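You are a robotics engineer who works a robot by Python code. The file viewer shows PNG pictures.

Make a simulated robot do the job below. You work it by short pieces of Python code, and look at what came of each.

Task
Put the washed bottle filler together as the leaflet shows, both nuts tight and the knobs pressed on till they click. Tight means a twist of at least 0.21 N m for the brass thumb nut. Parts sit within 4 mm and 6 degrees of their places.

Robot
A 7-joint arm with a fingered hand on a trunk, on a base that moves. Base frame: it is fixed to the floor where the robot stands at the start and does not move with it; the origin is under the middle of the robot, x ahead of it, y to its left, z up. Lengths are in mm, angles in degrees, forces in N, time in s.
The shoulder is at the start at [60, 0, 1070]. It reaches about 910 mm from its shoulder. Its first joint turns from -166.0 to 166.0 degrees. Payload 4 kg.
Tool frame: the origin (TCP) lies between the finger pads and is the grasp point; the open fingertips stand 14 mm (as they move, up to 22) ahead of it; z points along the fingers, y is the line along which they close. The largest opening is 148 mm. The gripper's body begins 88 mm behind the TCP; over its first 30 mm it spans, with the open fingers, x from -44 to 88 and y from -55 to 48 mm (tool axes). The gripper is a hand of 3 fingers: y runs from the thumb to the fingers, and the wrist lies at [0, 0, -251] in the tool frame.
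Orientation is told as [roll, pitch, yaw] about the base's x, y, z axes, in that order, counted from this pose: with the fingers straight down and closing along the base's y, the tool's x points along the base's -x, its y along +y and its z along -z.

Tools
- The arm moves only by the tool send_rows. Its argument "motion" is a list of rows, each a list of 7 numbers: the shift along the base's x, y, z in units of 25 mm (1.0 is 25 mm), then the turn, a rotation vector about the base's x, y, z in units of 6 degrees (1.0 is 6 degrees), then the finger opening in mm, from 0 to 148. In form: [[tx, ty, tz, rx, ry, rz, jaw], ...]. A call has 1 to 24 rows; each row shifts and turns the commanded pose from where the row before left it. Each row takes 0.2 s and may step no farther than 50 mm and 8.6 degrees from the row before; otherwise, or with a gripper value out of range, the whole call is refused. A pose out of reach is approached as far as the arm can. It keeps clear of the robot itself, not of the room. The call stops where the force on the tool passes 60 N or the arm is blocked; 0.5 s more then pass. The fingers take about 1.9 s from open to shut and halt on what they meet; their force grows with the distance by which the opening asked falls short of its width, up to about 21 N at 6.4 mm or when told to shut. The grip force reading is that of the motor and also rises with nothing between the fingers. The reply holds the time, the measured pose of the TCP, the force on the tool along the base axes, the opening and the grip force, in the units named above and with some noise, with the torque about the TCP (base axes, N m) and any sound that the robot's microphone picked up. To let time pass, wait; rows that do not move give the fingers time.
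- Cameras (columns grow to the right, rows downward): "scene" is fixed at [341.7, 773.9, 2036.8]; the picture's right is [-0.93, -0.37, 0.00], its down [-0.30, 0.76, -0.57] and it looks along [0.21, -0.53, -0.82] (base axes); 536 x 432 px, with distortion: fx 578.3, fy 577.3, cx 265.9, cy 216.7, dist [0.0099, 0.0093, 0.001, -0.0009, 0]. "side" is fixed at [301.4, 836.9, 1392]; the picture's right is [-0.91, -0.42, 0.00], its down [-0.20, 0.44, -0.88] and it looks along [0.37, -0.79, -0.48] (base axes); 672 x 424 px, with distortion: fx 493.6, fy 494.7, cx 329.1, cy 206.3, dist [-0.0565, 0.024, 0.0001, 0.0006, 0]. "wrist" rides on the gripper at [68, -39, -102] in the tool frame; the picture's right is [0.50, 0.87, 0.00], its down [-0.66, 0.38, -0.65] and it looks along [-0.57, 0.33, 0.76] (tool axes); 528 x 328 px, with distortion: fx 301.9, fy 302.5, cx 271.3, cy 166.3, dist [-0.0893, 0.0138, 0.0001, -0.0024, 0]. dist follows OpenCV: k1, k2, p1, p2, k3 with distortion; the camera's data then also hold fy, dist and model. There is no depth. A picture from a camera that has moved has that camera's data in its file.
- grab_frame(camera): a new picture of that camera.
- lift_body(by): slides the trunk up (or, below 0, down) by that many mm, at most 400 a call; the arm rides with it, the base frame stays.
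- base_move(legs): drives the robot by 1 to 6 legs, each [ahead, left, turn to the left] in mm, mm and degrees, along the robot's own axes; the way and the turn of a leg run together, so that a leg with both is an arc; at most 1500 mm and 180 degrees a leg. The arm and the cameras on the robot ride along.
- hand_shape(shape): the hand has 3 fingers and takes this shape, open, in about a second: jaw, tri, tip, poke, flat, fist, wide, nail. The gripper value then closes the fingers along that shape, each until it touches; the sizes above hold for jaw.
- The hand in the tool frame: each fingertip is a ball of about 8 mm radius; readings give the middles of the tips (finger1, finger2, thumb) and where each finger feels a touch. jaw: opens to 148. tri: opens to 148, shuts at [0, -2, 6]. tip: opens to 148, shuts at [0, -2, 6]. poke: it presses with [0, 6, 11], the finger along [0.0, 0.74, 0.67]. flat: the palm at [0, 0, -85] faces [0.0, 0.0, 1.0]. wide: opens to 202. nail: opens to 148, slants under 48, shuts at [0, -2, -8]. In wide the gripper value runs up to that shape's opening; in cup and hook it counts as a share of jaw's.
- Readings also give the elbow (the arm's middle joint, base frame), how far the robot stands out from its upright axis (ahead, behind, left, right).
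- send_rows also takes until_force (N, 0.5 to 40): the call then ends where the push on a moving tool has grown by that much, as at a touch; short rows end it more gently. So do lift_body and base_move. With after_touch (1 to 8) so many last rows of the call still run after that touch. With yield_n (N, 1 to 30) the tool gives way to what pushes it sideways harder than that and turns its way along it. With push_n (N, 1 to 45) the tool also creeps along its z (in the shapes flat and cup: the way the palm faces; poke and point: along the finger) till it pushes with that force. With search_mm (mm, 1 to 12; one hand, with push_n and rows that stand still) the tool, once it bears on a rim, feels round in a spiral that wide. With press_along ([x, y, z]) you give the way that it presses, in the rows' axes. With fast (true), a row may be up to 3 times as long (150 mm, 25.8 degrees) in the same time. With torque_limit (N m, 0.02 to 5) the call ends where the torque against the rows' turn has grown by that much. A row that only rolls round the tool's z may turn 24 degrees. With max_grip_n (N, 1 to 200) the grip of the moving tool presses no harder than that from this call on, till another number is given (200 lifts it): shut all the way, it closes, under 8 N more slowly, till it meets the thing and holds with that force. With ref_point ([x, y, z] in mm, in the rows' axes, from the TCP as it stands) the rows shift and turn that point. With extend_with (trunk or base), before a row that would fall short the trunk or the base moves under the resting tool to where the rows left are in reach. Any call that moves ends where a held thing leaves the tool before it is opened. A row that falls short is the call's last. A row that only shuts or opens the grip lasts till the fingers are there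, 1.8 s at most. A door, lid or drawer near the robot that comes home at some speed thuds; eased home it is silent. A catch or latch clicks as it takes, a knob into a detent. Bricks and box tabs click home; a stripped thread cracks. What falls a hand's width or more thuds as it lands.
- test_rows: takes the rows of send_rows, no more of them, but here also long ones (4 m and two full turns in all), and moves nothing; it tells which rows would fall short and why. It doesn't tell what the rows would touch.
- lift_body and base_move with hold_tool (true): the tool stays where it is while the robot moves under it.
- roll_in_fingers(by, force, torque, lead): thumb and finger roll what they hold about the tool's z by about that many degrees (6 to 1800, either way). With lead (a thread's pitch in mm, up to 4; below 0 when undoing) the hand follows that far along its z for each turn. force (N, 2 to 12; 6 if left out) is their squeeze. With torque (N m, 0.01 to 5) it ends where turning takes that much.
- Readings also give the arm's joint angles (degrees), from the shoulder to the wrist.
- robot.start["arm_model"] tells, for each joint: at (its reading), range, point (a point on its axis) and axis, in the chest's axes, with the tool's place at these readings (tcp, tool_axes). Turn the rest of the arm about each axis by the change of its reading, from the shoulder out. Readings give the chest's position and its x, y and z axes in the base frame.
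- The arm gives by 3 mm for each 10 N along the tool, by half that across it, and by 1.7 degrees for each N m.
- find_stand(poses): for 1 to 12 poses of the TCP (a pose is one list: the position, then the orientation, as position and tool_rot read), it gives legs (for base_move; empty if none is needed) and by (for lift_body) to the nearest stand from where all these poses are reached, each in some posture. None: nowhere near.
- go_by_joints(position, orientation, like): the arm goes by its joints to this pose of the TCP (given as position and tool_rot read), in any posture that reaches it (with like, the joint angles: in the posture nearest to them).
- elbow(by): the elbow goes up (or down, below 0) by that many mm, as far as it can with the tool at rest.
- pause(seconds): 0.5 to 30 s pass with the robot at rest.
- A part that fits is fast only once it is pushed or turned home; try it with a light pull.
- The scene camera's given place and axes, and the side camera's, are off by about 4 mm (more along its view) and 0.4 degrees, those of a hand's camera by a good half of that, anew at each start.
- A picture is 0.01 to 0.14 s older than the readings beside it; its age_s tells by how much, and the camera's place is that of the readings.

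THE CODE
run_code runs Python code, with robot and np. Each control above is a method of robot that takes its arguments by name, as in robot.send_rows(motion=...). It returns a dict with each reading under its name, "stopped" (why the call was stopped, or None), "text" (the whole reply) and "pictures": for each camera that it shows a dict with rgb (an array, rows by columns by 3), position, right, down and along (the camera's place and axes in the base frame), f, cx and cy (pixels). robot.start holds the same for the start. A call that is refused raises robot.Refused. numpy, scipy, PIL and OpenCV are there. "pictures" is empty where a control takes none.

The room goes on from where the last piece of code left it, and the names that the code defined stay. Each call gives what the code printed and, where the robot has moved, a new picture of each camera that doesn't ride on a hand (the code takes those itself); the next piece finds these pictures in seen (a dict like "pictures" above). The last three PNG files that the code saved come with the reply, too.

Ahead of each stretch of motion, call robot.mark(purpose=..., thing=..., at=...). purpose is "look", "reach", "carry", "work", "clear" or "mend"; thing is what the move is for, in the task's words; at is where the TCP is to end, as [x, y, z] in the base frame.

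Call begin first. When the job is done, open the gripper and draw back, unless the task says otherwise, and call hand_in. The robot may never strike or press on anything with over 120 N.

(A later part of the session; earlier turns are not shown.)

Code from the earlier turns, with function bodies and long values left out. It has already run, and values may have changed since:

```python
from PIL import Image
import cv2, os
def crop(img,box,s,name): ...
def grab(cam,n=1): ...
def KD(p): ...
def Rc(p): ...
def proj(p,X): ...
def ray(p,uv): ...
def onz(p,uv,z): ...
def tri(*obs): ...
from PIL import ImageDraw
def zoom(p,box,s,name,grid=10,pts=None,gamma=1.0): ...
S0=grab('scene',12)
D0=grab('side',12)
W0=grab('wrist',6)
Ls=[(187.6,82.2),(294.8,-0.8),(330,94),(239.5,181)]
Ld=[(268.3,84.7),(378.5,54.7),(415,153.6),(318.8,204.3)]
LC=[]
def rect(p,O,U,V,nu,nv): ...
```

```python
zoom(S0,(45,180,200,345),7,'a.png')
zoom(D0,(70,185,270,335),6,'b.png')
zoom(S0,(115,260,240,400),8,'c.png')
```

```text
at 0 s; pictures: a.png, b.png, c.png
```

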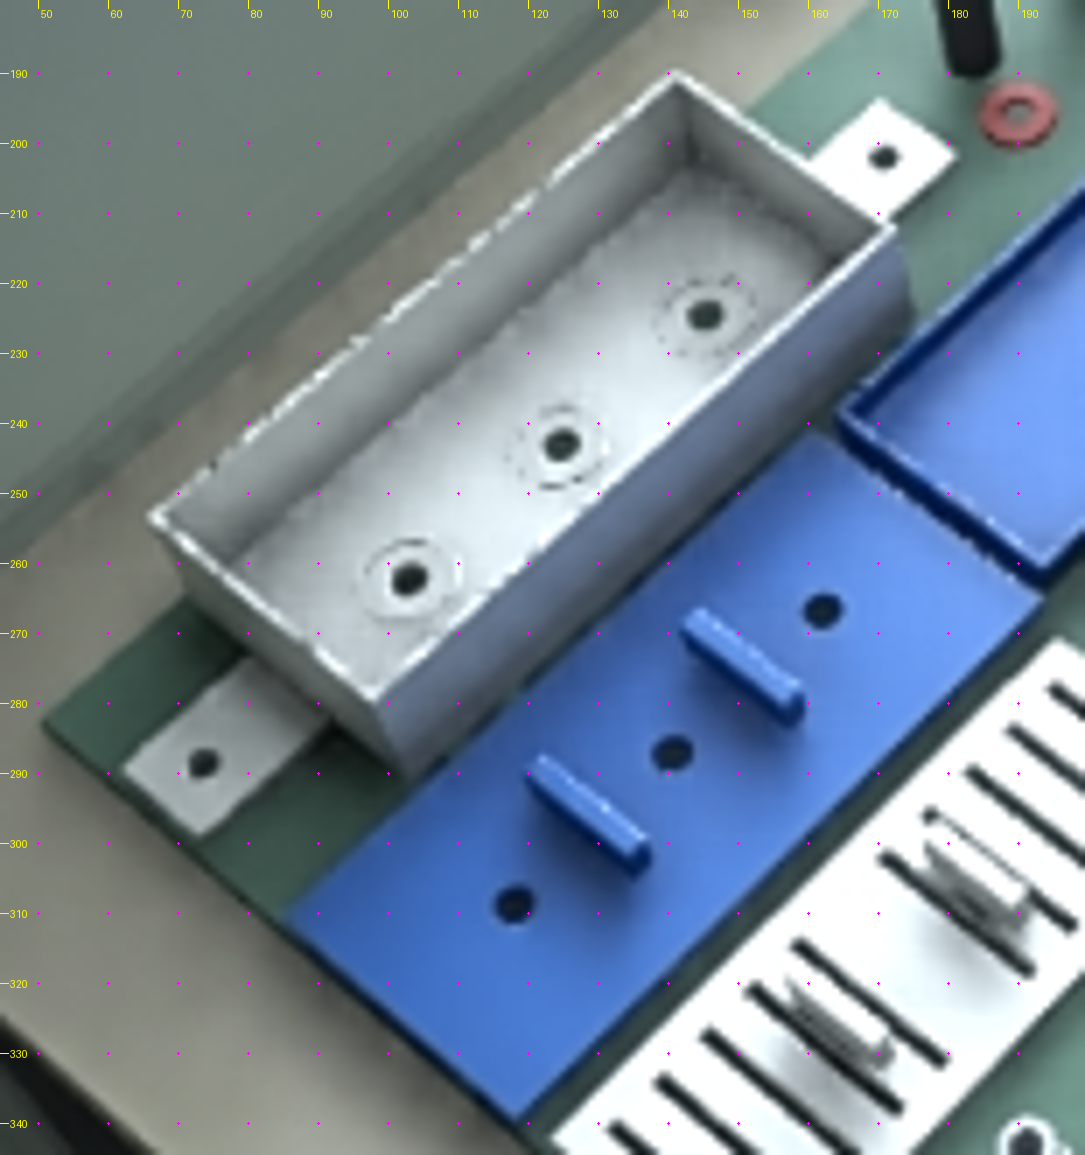

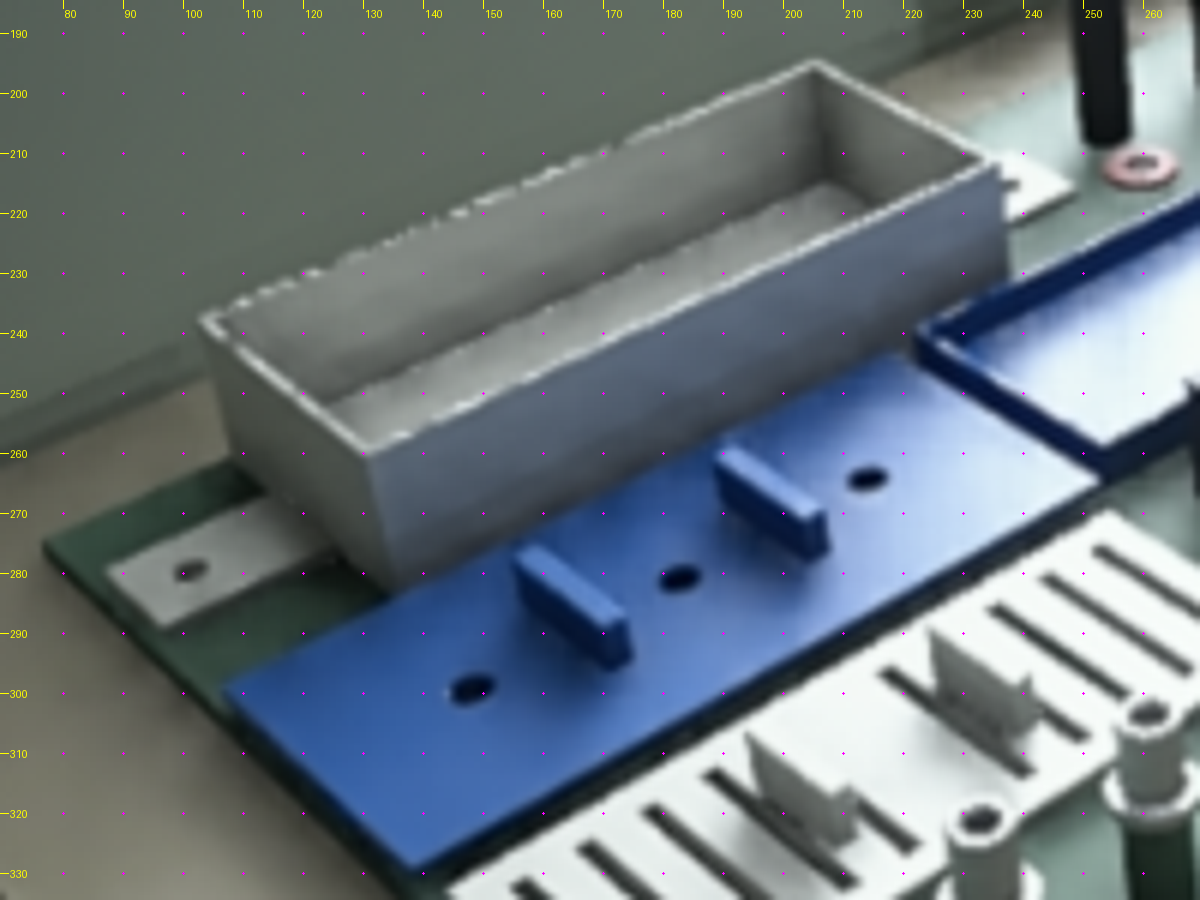

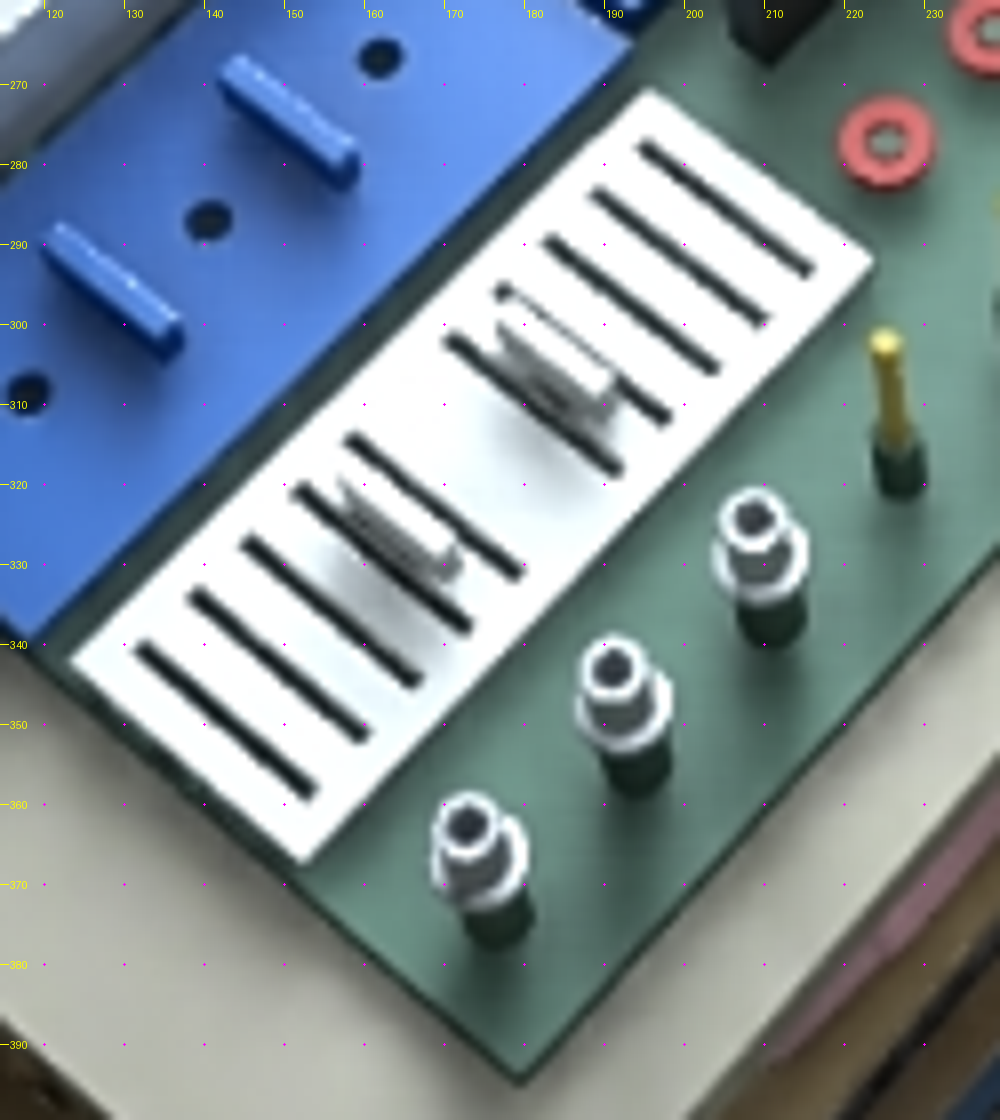

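```python
zoom(D0,(135,260,300,405),7,'a.png')
zoom(S0,(155,130,275,275),8,'b.png')
zoom(D0,(215,135,355,275),8,'c.png')
```

```text
at 0 s; pictures: a.png, b.png, c.png
```

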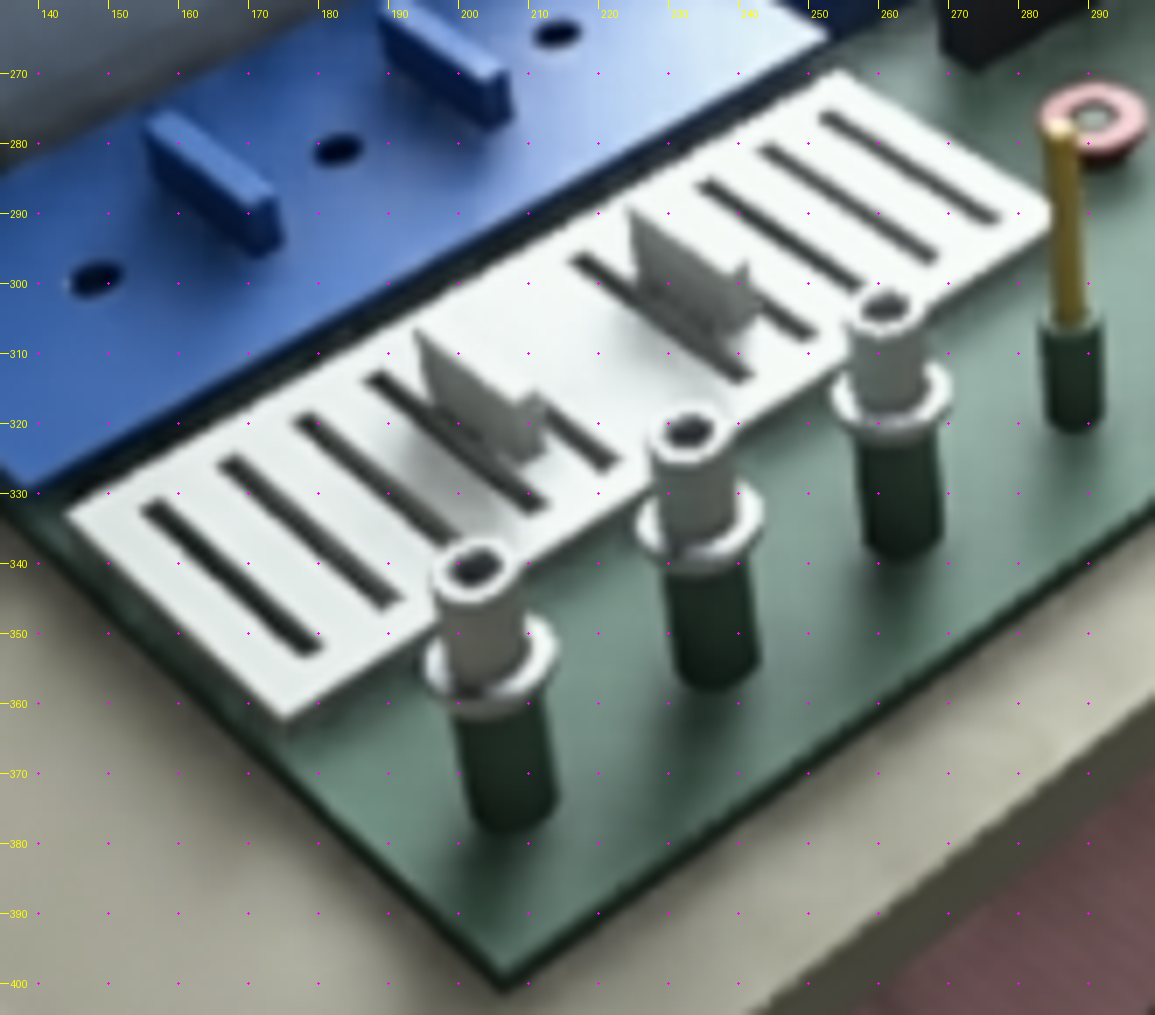

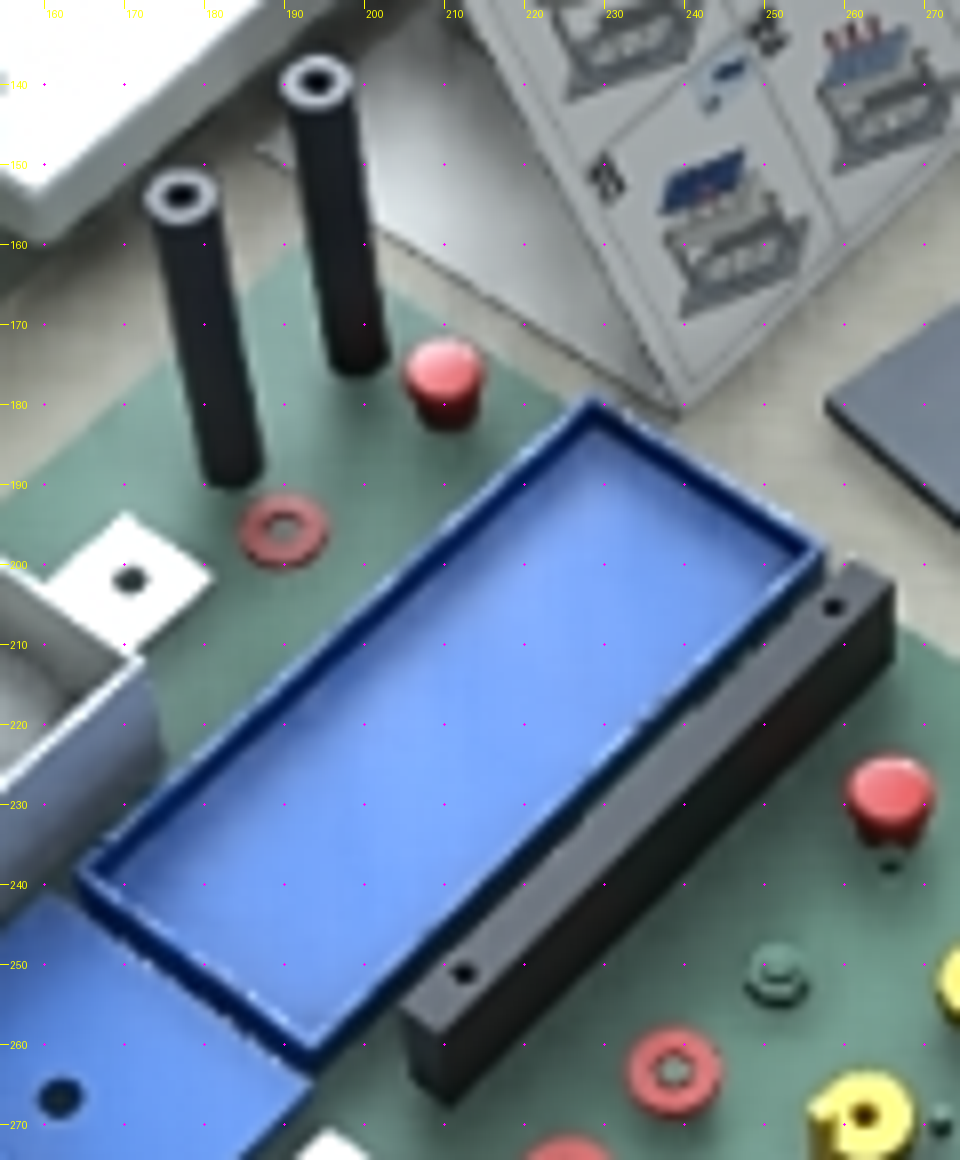

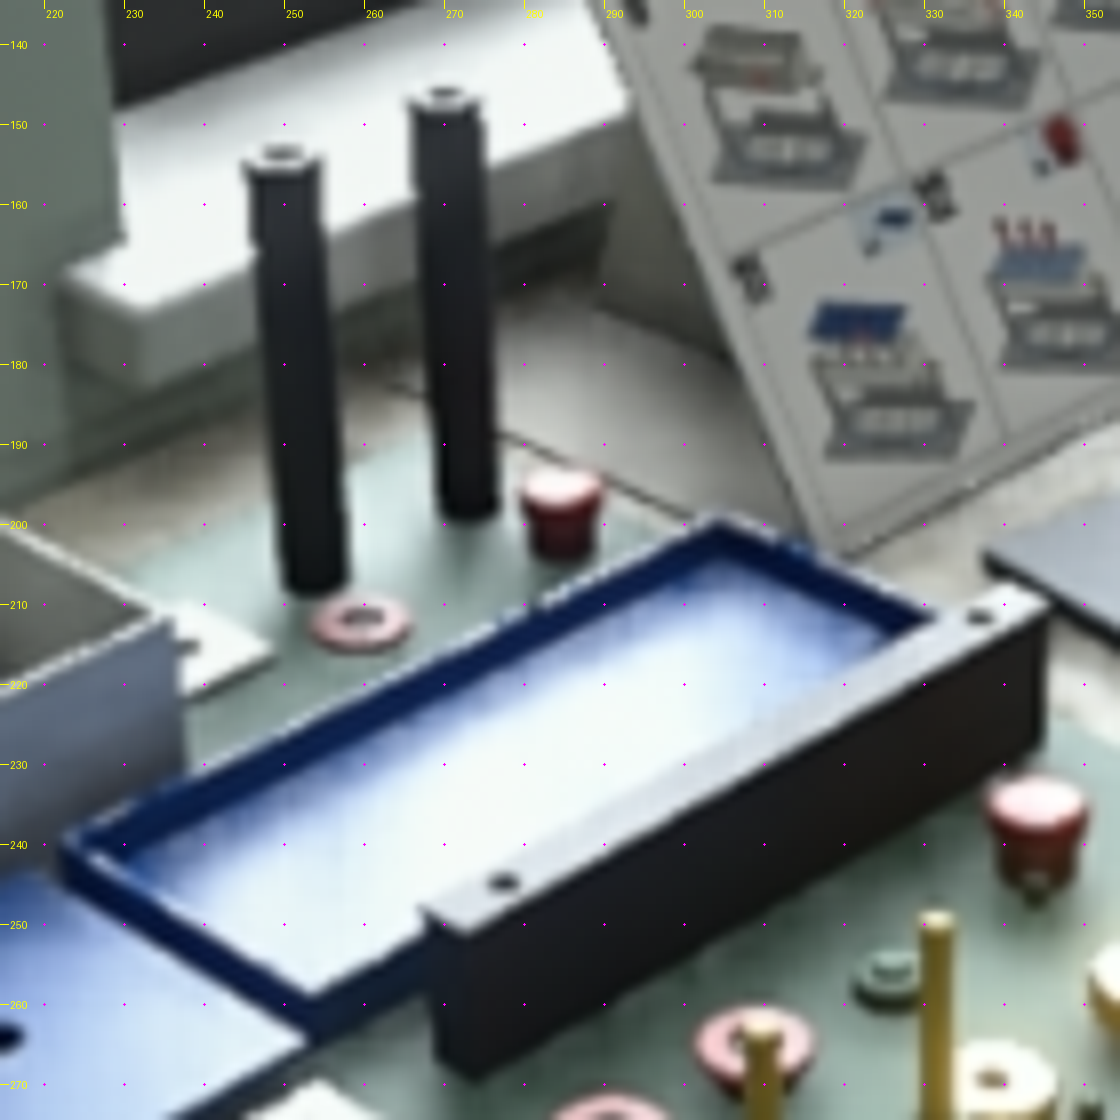

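```python
from scipy.spatial.transform import Rotation as Rot
from scipy.optimize import least_squares
VIEWS={'S0':('scene',S0),'D0':('side',D0),'W0':('wrist',W0)}
OBS=[]
def add(view,box,s,sig=0.4,**pts):
    for k,(x,y) in pts.items(): OBS.append((view,k,np.array([box[0]+x/s-.5,box[1]+y/s-.5]),sig))
add('S0',(195,195),9,knobA=(949,376),knobB=(641,307),nutA=(751,516),nutB=(612,669),ringA=(398,618),ringB=(277,744),rod1=(567,661),rod2=(423,812),rod3=(276,969),barh1=(577,97),barh2=(162,510),mat1=(1107,422))
add('D0',(265,205),8,knobA=(969,299),knobB=(637,241),nutA=(752,410),nutB=(592,519),ringA=(355,482),ringB=(210,572),rod1=(537,359),rod2=(361,467),rod3=(171,587),barh1=(580,57),barh2=(104,322),mat1=(1137,380))
add('W0',(190,180),5.5,sig=.5,knobA=(637,211),knobB=(525,358),knobC=(59,526),nutA=(717,303),nutB=(813,372),ringA=(727,445),ringB=(796,491),ringC=(187,559),rod1=(939,573),rod2=(1014,622),rod3=(1081,664),barh2=(665,600),mat1=(660,63),bNL=(441,133),ear1=(228,617),lidh1=(642,653),postL=(127,648),bFL=(57,311))
add('S0',(45,180),7,tk1=(677,72),tk2=(896,229),tk3=(374,702),tk4=(147,516),ear1=(884,157),ear2=(203,764),lidh1=(822,610),lidh2=(672,753),lidh3=(514,904),lid2=(1043,599),lid3=(516,1120),lid4=(284,915),mat3=(42,724),ringC=(1018,113))
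add('D0',(70,185),6,tk1=(815,60),tk2=(1001,163),tk3=(369,455),tk4=(199,319),ear2=(190,570),lidh1=(867,478),lidh2=(679,578),lidh3=(472,690),lid2=(1099,481),lid3=(413,868),lid4=(222,690),mat3=(43,543),ringC=(1141,165))
add('S0',(115,260),8,gr1=(648,88),gr3=(304,864),gr4=(68,659),noz1=(753,517),noz2=(613,668),noz3=(467,825),mat2=(519,1078))
add('D0',(135,260),7,gr1=(836,68),gr3=(285,719),gr4=(65,514),noz1=(884,306),noz2=(688,430),noz3=(475,566),mat2=(503,980))
add('S0',(155,130),8,slvA=(316,82),slvB=(181,195),knobC=(444,367),tr1=(594,394),tr3=(308,1051),tr4=(75,872))
add('D0',(215,135),8,slvA=(445,95),slvB=(283,154),knobC=(562,486),tr1=(718,514),tr3=(311,998),tr4=(60,838))
add('S0',(245,80),7,bFL=(93,702),bNR=(1071,456),bNL=(402,972),postL=(304,512),postR=(934,70),pinR=(626,316))
add('D0',(330,110),7,bFL=(56,657),bNR=(1124,521),bNL=(408,862),postL=(297,270),postR=(953,54),pinR=(636,385))
def corr(p,c):
    # c: 6-vector in the camera's own axes (shift mm, rotvec deg)
    q=dict(p); R=Rc(p); q['position']=np.array(p['position'],float)+R.T@c[:3]
    R2=Rot.from_rotvec(np.radians(c[3:6])).as_matrix().T@R
    q['right'],q['down'],q['along']=R2; return q
CAL={'scene':np.zeros(6),'side':np.zeros(6),'wrist':np.zeros(6)}
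PT={}
LEVEL=[['mat1','mat2','mat3'],['bFL','bNR','bNL'],['tk1','tk2','tk3','tk4'],['ear1','ear2'],['lidh1','lidh2','lidh3','lid2','lid3','lid4'],['gr1','gr3','gr4'],['noz1','noz2','noz3'],['rod1','rod2','rod3'],['slvA','slvB'],['postL','postR'],['barh1','barh2'],['tr1','tr3','tr4'],['nutA','nutB'],['ringA','ringB']]
def BA(verbose=True):
    names=sorted({o[1] for o in OBS if sum(1 for q in OBS if q[1]==o[1])>1})
    ob=[o for o in OBS if o[1] in names]
    vs=sorted({o[0] for o in ob}); wv=[v for v in vs if VIEWS[v][0]=='wrist']
    x0=np.r_[CAL['scene'],CAL['side'],CAL['wrist'],np.zeros(6*len(wv)),np.concatenate([PT[n] if n in PT else tri(*[(VIEWS[o[0]][1],o[2]) for o in ob if o[1]==n])[0] for n in names])]
    n0=18+6*len(wv); idx={n:i for i,n in enumerate(names)}
    byv={v:([idx[o[1]] for o in ob if o[0]==v],np.array([o[2] for o in ob if o[0]==v]),np.array([o[3] for o in ob if o[0]==v])) for v in vs}
    def cams(x):
        c={'scene':x[:6],'side':x[6:12],'wrist':x[12:18]}
        return {v:corr(VIEWS[v][1],c[VIEWS[v][0]]+(x[18+6*wv.index(v):24+6*wv.index(v)] if v in wv else 0)) for v in vs}
    def f(x):
        X=x[n0:].reshape(-1,3); C=cams(x); r=[]
        for v in vs:
            i,uv,sg=byv[v]; r.append(((proj(C[v],X[i])-uv)/sg[:,None]).ravel())
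        r+= [x[:6]/[3,3,5,.3,.3,.3],x[6:12]/[3,3,5,.3,.3,.3],x[12:18]/[1.7,1.7,2.5,.2,.2,.2],x[18:n0]/np.tile([.3,.3,.3,.05,.05,.05],len(wv))]
        for g in LEVEL:
            z=X[[idx[n] for n in g if n in idx],2]
            if len(z)>1: r.append((z-z.mean())/0.2)
        return np.concatenate(r)
    s=least_squares(f,x0,loss='soft_l1',x_scale='jac',max_nfev=40)
    x=s.x; CAL['scene'],CAL['side'],CAL['wrist']=x[:6].copy(),x[6:12].copy(),x[12:18].copy()
    for n in names: PT[n]=x[n0:].reshape(-1,3)[idx[n]].copy()
    C=cams(x); globals()['CV']=C
    if verbose:
        print({k:v.round(2) for k,v in CAL.items()},'cost',round(s.cost,1),'n',len(ob))
        for o in ob:
            e=proj(C[o[0]],PT[o[1]])[0]-o[2]
            if np.hypot(*e)>2.5*o[3]: print('out',o[0],o[1],e.round(2))
    return names
np.set_printoptions(suppress=True,linewidth=160)
for n in BA(): print(n,PT[n].round(1))
```

```text
{'scene': array([-0.38,  0.55, -0.28, -0.07, -0.15,  0.05]), 'side': array([-0.37,  0.14,  2.25, -0.19, -0.09, -0.03]), 'wrist': array([ 0.05, -0.04, -0.75,  0.08,  0.1 ,  0.08])} cost 12.4 n 107
bFL [ 720.1 -106.5  824.9]
bNL [568.2 -32.3 824.9]
bNR [ 405.2 -365.7  824.9]
barh1 [674.2  -1.5 867.1]
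barh2 [725.3 162.6 867.1]
ear1 [901.   45.9 827.7]
ear2 [997.1 354.7 827.7]
gr1 [752.9 207.2 830.1]
gr3 [734.3 456.1 830.1]
gr4 [822.  428.7 830.1]
knobA [551.6  31.6 843.3]
knobB [638.   42.4 844. ]
knobC [836.3 -59.3 843.1]
lid2 [762.8 196.4 831.1]
lid3 [834.6 427.4 831.2]
lid4 [940.2 394.4 831.1]
lidh1 [831.2 227.6 831.2]
lidh2 [852.1 294.9 831.2]
lidh3 [872.9 362.9 831.1]
mat1 [510.6  14.7 819.7]
mat2 [657.  484.5 819.7]
mat3 [1060.6  358.6  819.7]
noz1 [648.9 343.1 889. ]
noz2 [665.1 395.1 889. ]
noz3 [681.2 447.1 889. ]
nutA [586.7  90.  836.3]
nutB [604.  147.2 836.3]
pinR [ 587.7 -347.7  851.9]
postL [633.6 -91.6 985.9]
postR [ 492.2 -382.3  985.9]
ringA [663.7 152.4 832.5]
ringB [678.1 198.6 832.5]
ringC [864.7   8.7 825.6]
rod1 [600.2 186.6 907. ]
rod2 [616.7 238.5 907. ]
rod3 [632.9 290.4 906.9]
slvA [875.3 -69.9 956.7]
slvB [893.6 -12.9 956.7]
tk1 [965.2  69.3 877. ]
tk2 [859.5 102.8 877. ]
tk3 [931.2 332.1 877. ]
tk4 [1037.9  298.9  877. ]
tr1 [788.9 -70.5 838.9]
tr3 [765.4 189.7 838.9]
tr4 [860.9 158.4 838.9]
at 0 s; pictures: none, as the robot has not moved
```

```python
def cal(p,cam): return corr(p,CAL[cam])
def ortho(p,x0,x1,y0,y1,z,s,name=None,grid=50,ang=0,O=(0,0),pts=None):
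    # picture: up = +x (local), left = +y (local)
    nu=int((y1-y0)*s); nv=int((x1-x0)*s)
    yy=y1-(np.arange(nu)+.5)/s; xx=x1-(np.arange(nv)+.5)/s
    Y,X=np.meshgrid(yy,xx); a=np.radians(ang)
    Wp=np.stack([O[0]+X*np.cos(a)-Y*np.sin(a),O[1]+X*np.sin(a)+Y*np.cos(a),np.full_like(X,z)],-1).reshape(-1,3)
    c=(Wp-p['position'])@Rc(p).T
    K,D=KD(p); zz=np.maximum(c[:,2],1e-3); x=c[:,0]/zz; y=c[:,1]/zz; r2=x*x+y*y
    k=1+D[0]*r2+D[1]*r2*r2
    u=K[0,0]*(x*k+2*D[2]*x*y+D[3]*(r2+2*x*x))+K[0,2]; v=K[1,1]*(y*k+D[2]*(r2+2*y*y)+2*D[3]*x*y)+K[1,2]
    bad=(r2>2.2)|(c[:,2]<1); u[bad]=-99; v[bad]=-99
    img=cv2.remap(p['rgb'],u.reshape(nv,nu).astype(np.float32),v.reshape(nv,nu).astype(np.float32),cv2.INTER_CUBIC)
    im=Image.fromarray(img); d=ImageDraw.Draw(im)
    if grid:
        for gx in np.arange(np.ceil(x0/grid)*grid,x1,grid):
            d.text((2,(x1-gx)*s-5),'%g'%gx,fill=(255,255,0))
            for gy in np.arange(np.ceil(y0/grid)*grid,y1,grid):
                a_,b_=(y1-gy)*s,(x1-gx)*s; d.line([(a_-2,b_),(a_+2,b_)],fill=(255,0,255)); d.line([(a_,b_-2),(a_,b_+2)],fill=(255,0,255))
        for gy in np.arange(np.ceil(y0/grid)*grid,y1,grid): d.text(((y1-gy)*s-8,2),'%g'%gy,fill=(255,255,0))
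    if pts is not None:
        for q in pts:
            a_,b_=(y1-q[1])*s,(x1-q[0])*s
            if len(q)>2: d.ellipse([a_-q[2]*s,b_-q[2]*s,a_+q[2]*s,b_+q[2]*s],outline=(0,255,0))
            d.line([(a_-4,b_),(a_+4,b_)],fill=(0,255,0)); d.line([(a_,b_-4),(a_,b_+4)],fill=(0,255,0))
    if name: im.save(name)
    return im
ortho(CV['S0'],-100,1200,-700,700,817,0.85,'a.png',grid=100)
zoom(S0,(330,0,536,432),2.6,'b.png',grid=20)
zoom(D0,(450,0,672,424),2.6,'c.png',grid=20)
```

```text
at 0 s; pictures: a.png, b.png, c.png
```

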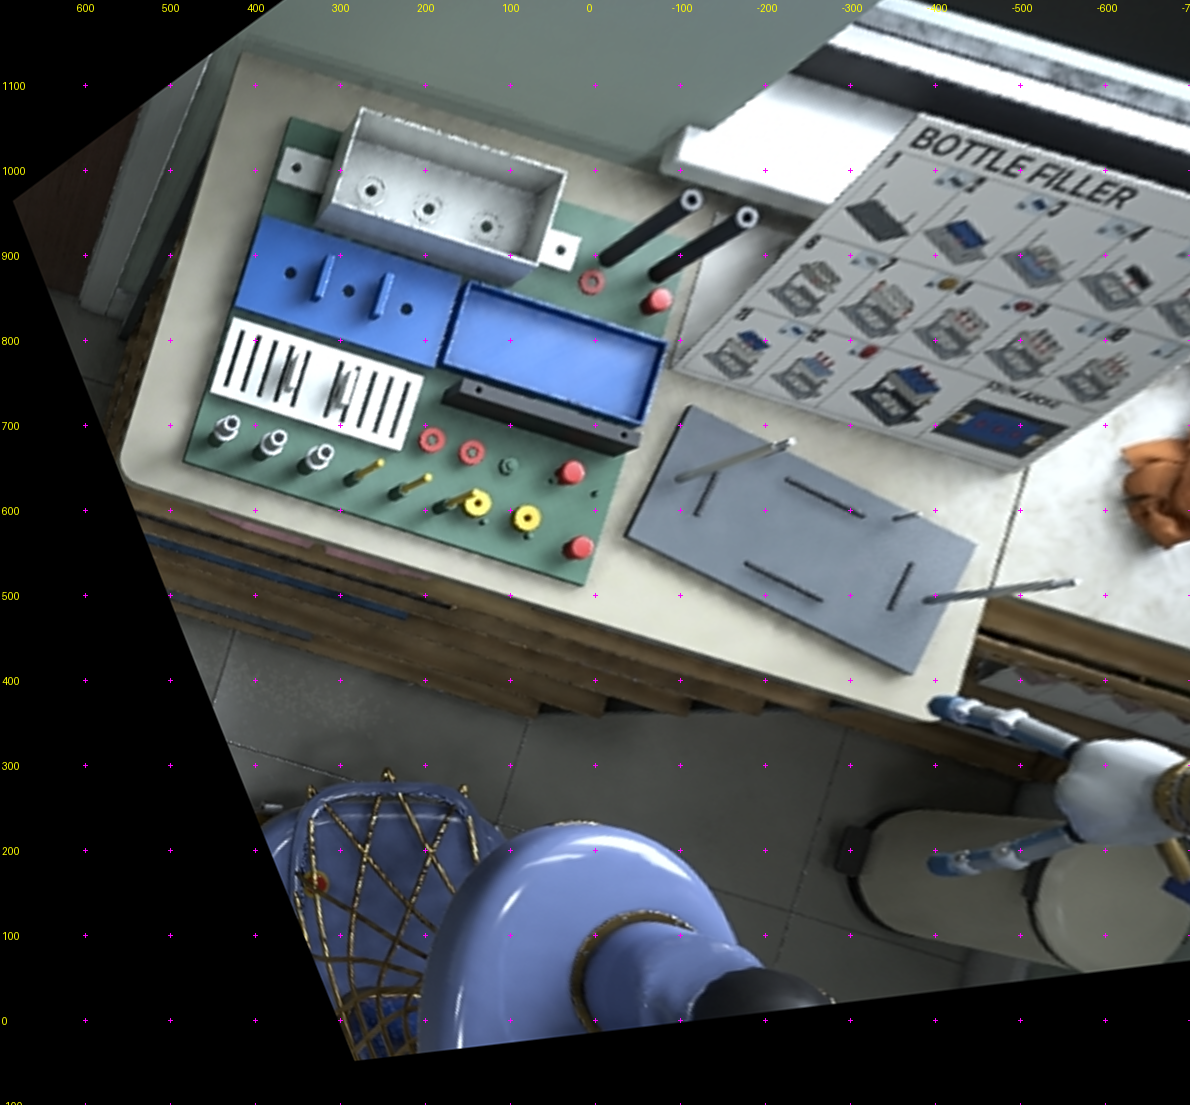

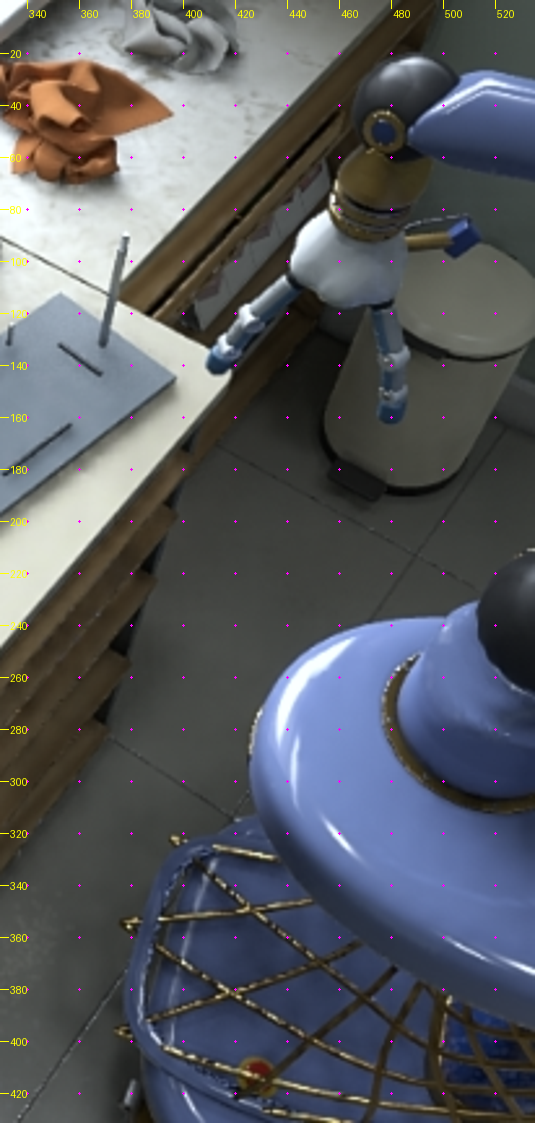

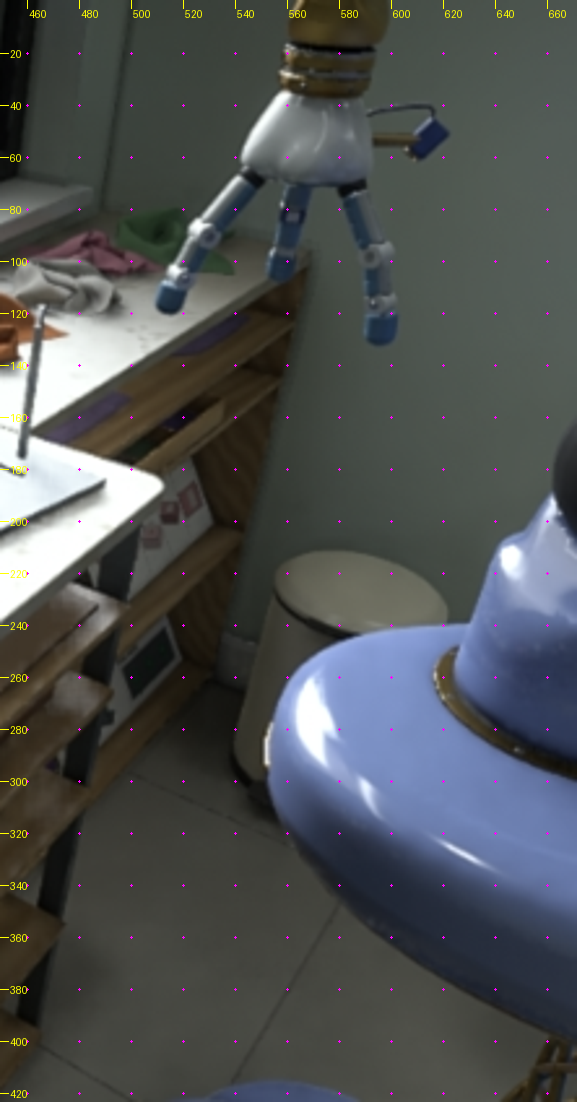

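```python
zoom(S0,(350,290,536,432),6,'a.png',grid=10,gamma=.8)
zoom(W0,(250,0,528,160),4,'b.png',grid=10,gamma=.6)
zoom(D0,(380,200,600,424),4.5,'c.png',grid=10,gamma=.6)
for z in (100,200,300,400,500):
    print(z,onz(CV['S0'],[(397,322),(379,354),(377,396),(378,422)],z).round(0)[:,:2].tolist(), onz(CV['W0'],(374,6),z).round(0))
for poses in ([[949,200,860,0,0,0]],[[893,-13,940,0,0,0],[875,-70,940,0,0,0]],[[949,200,860,0,0,0],[893,-13,940,0,0,0],[492,-382,1130,0,0,0],[681,447,880,0,0,0]]):
    print(robot.find_stand(poses=poses)['text'])
```

```text
100 [[231.0, -213.0], [260.0, -72.0], [227.0, 73.0], [201.0, 154.0]] [245. 185. 100.]
200 [[237.0, -162.0], [264.0, -28.0], [233.0, 109.0], [208.0, 186.0]] [242. 147. 200.]
300 [[243.0, -111.0], [268.0, 16.0], [239.0, 146.0], [216.0, 218.0]] [240. 108. 300.]
400 [[248.0, -60.0], [272.0, 59.0], [245.0, 182.0], [223.0, 250.0]] [237.  70. 400.]
500 [[254.0, -9.0], [277.0, 103.0], [251.0, 218.0], [230.0, 282.0]] [235.  32. 500.]
legs: [[900.0, 750.0, 0.0], [0.0, 0.0, -15.0]]
by: 0.0
legs: None
by: None
legs: None
by: None
at 0 s; pictures: scene, side, a.png, b.png, c.png
```

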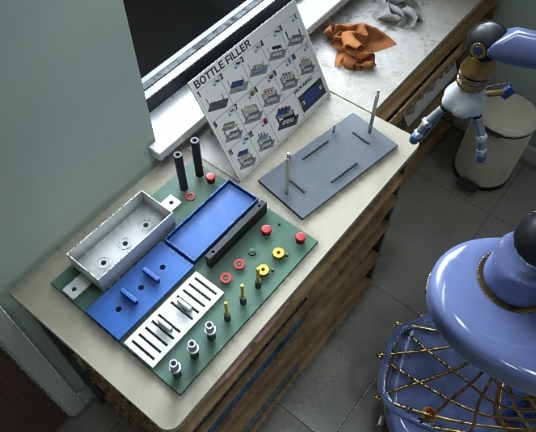

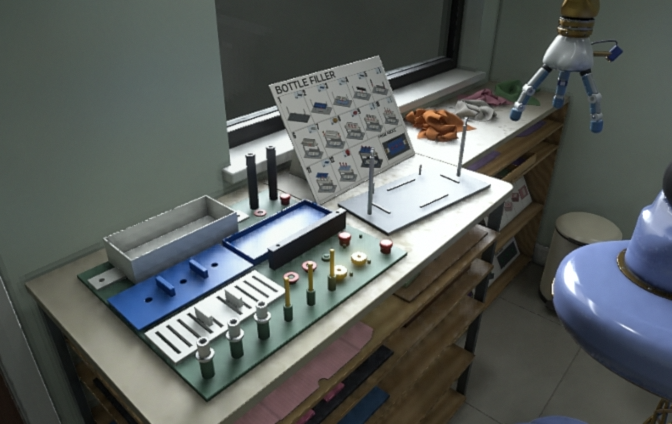

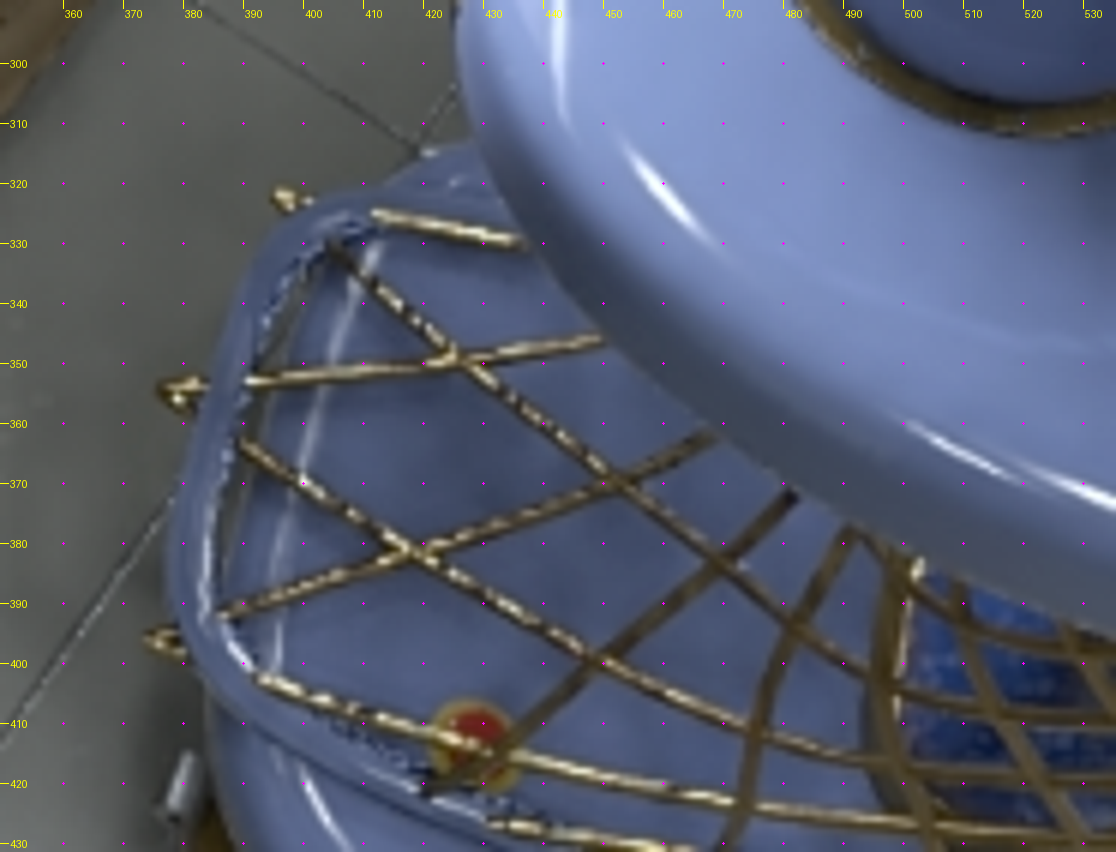

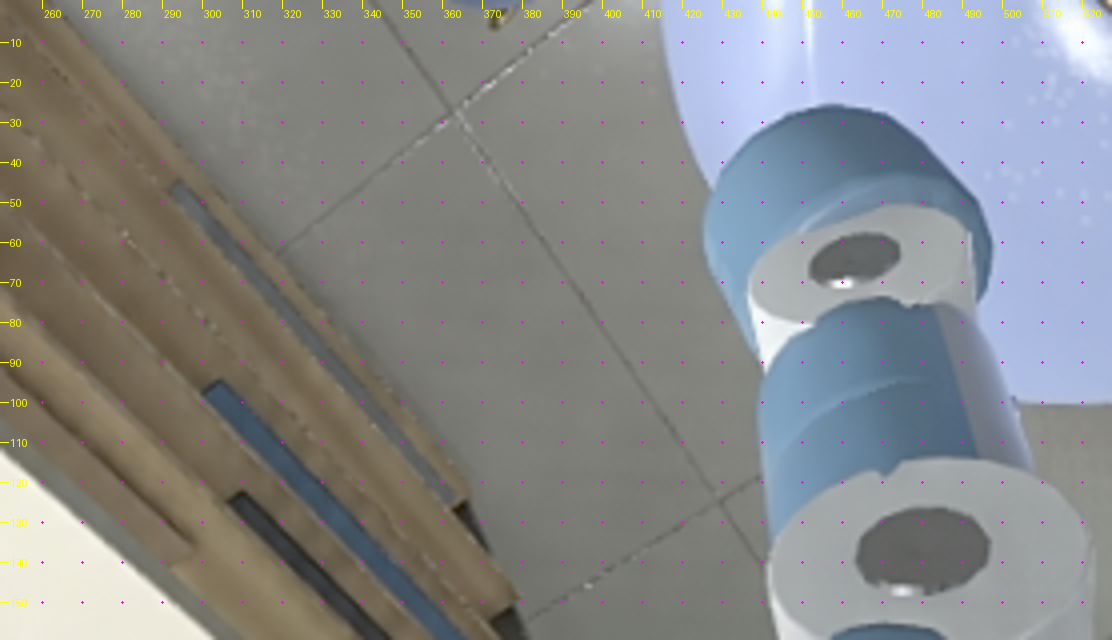

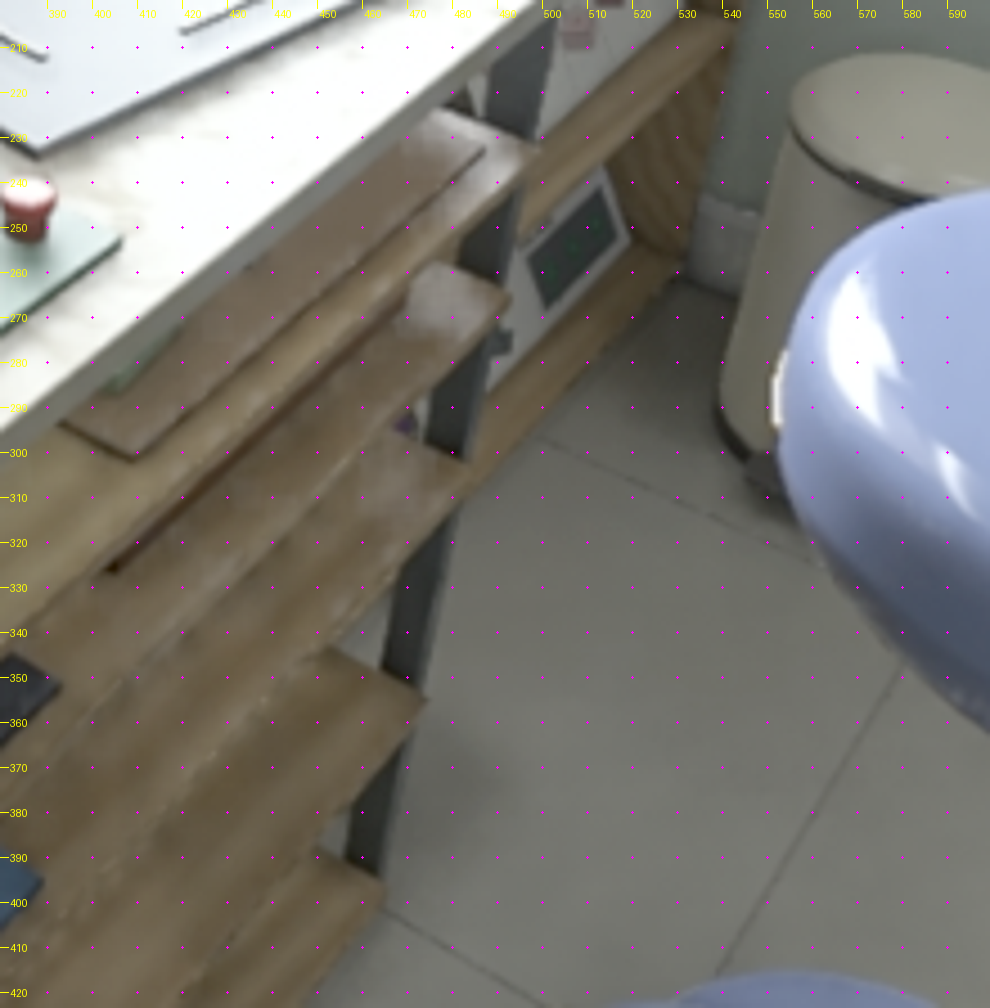

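```python
nT=np.array([0.959,-0.284,0]); tT=np.array([0.284,0.959,0])
zoom(S0,(340,140,430,300),7,'a.png',grid=10,gamma=.6)
zoom(S0,(400,40,520,175),8,'b.png',grid=10)
zoom(D0,(500,20,630,140),8,'c.png',grid=10)
for a,b in (((396.5,192),(498.5,232)),((388,221),(492.5,265)),((379.5,251),(484,302)),((369.5,280),(474,354))):
    X,e=tri((CV['S0'],a),(CV['D0'],b)); print(X.round(0),e,X@nT,X@tT)
AM=robot.start['arm_model']
def fk(q):
    T=np.eye(4); pts=[]
    for i in range(7):
        a=np.array(AM['axis'][i]);p=np.array(AM['point'][i]);a=a/np.linalg.norm(a)
        pts.append((T@np.r_[p,1])[:3])
        R=Rot.from_rotvec(a*np.radians(q[i]-AM['at'][i])).as_matrix()
        M=np.eye(4);M[:3,:3]=R;M[:3,3]=p-R@p;T=T@M
    return (T@np.r_[AM['tcp'],1])[:3],T[:3,:3]@np.array(AM['tool_axes']).T,np.array(pts)
for j4 in (2,10,20,30,40):
    p,R,pts=fk([0,60,0,j4,0,60,0]); print(j4,np.linalg.norm(pts[5]-pts[1]).round(1))
print(fk([0,0,0,0,0,0,0]))
```

```text
[ 362. -264.  749.] [array([1.9 , 0.41]), array([-2.24, -0.34])] 422.6313930721164 -150.44202120785994
[ 359. -201.  693.] [array([2.24, 0.52]), array([-2.7 , -0.47])] 401.46810824000954 -90.80239752034882
[ 357. -140.  626.] [array([1.77, 0.41]), array([-2.19, -0.41])] 382.35653220082753 -32.86932538955493
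[ 358. -134.  462.] [array([2.4, 0.6]), array([-3.01, -0.68])] 381.419650332763 -27.016186567726027
2 661.1
10 663.8
20 662.6
30 656.4
40 645.2
(array([ 60.20688393,   0.06959247, 910.84983684]), array([[-0.00001035, -0.99999999,  0.00019496],
       [ 1.00000002, -0.00001034, -0.00005173],
       [ 0.00005174,  0.00019496,  1.        ]]), array([[  60.        ,    0.        , -161.7       ],
       [  60.        ,    0.        ,    0.2       ],
       [  60.01898137,    0.03262239,  101.19172528],
       [  96.63106289,    0.01920314,  336.77350579],
       [  60.12170628,    0.00089527,  440.24851024],
       [  60.15544233,    0.02085754,  660.14982552],
       [  60.15358594,    0.01508059,  730.14982526]]))
at 0 s; pictures: a.png, b.png, c.png
```

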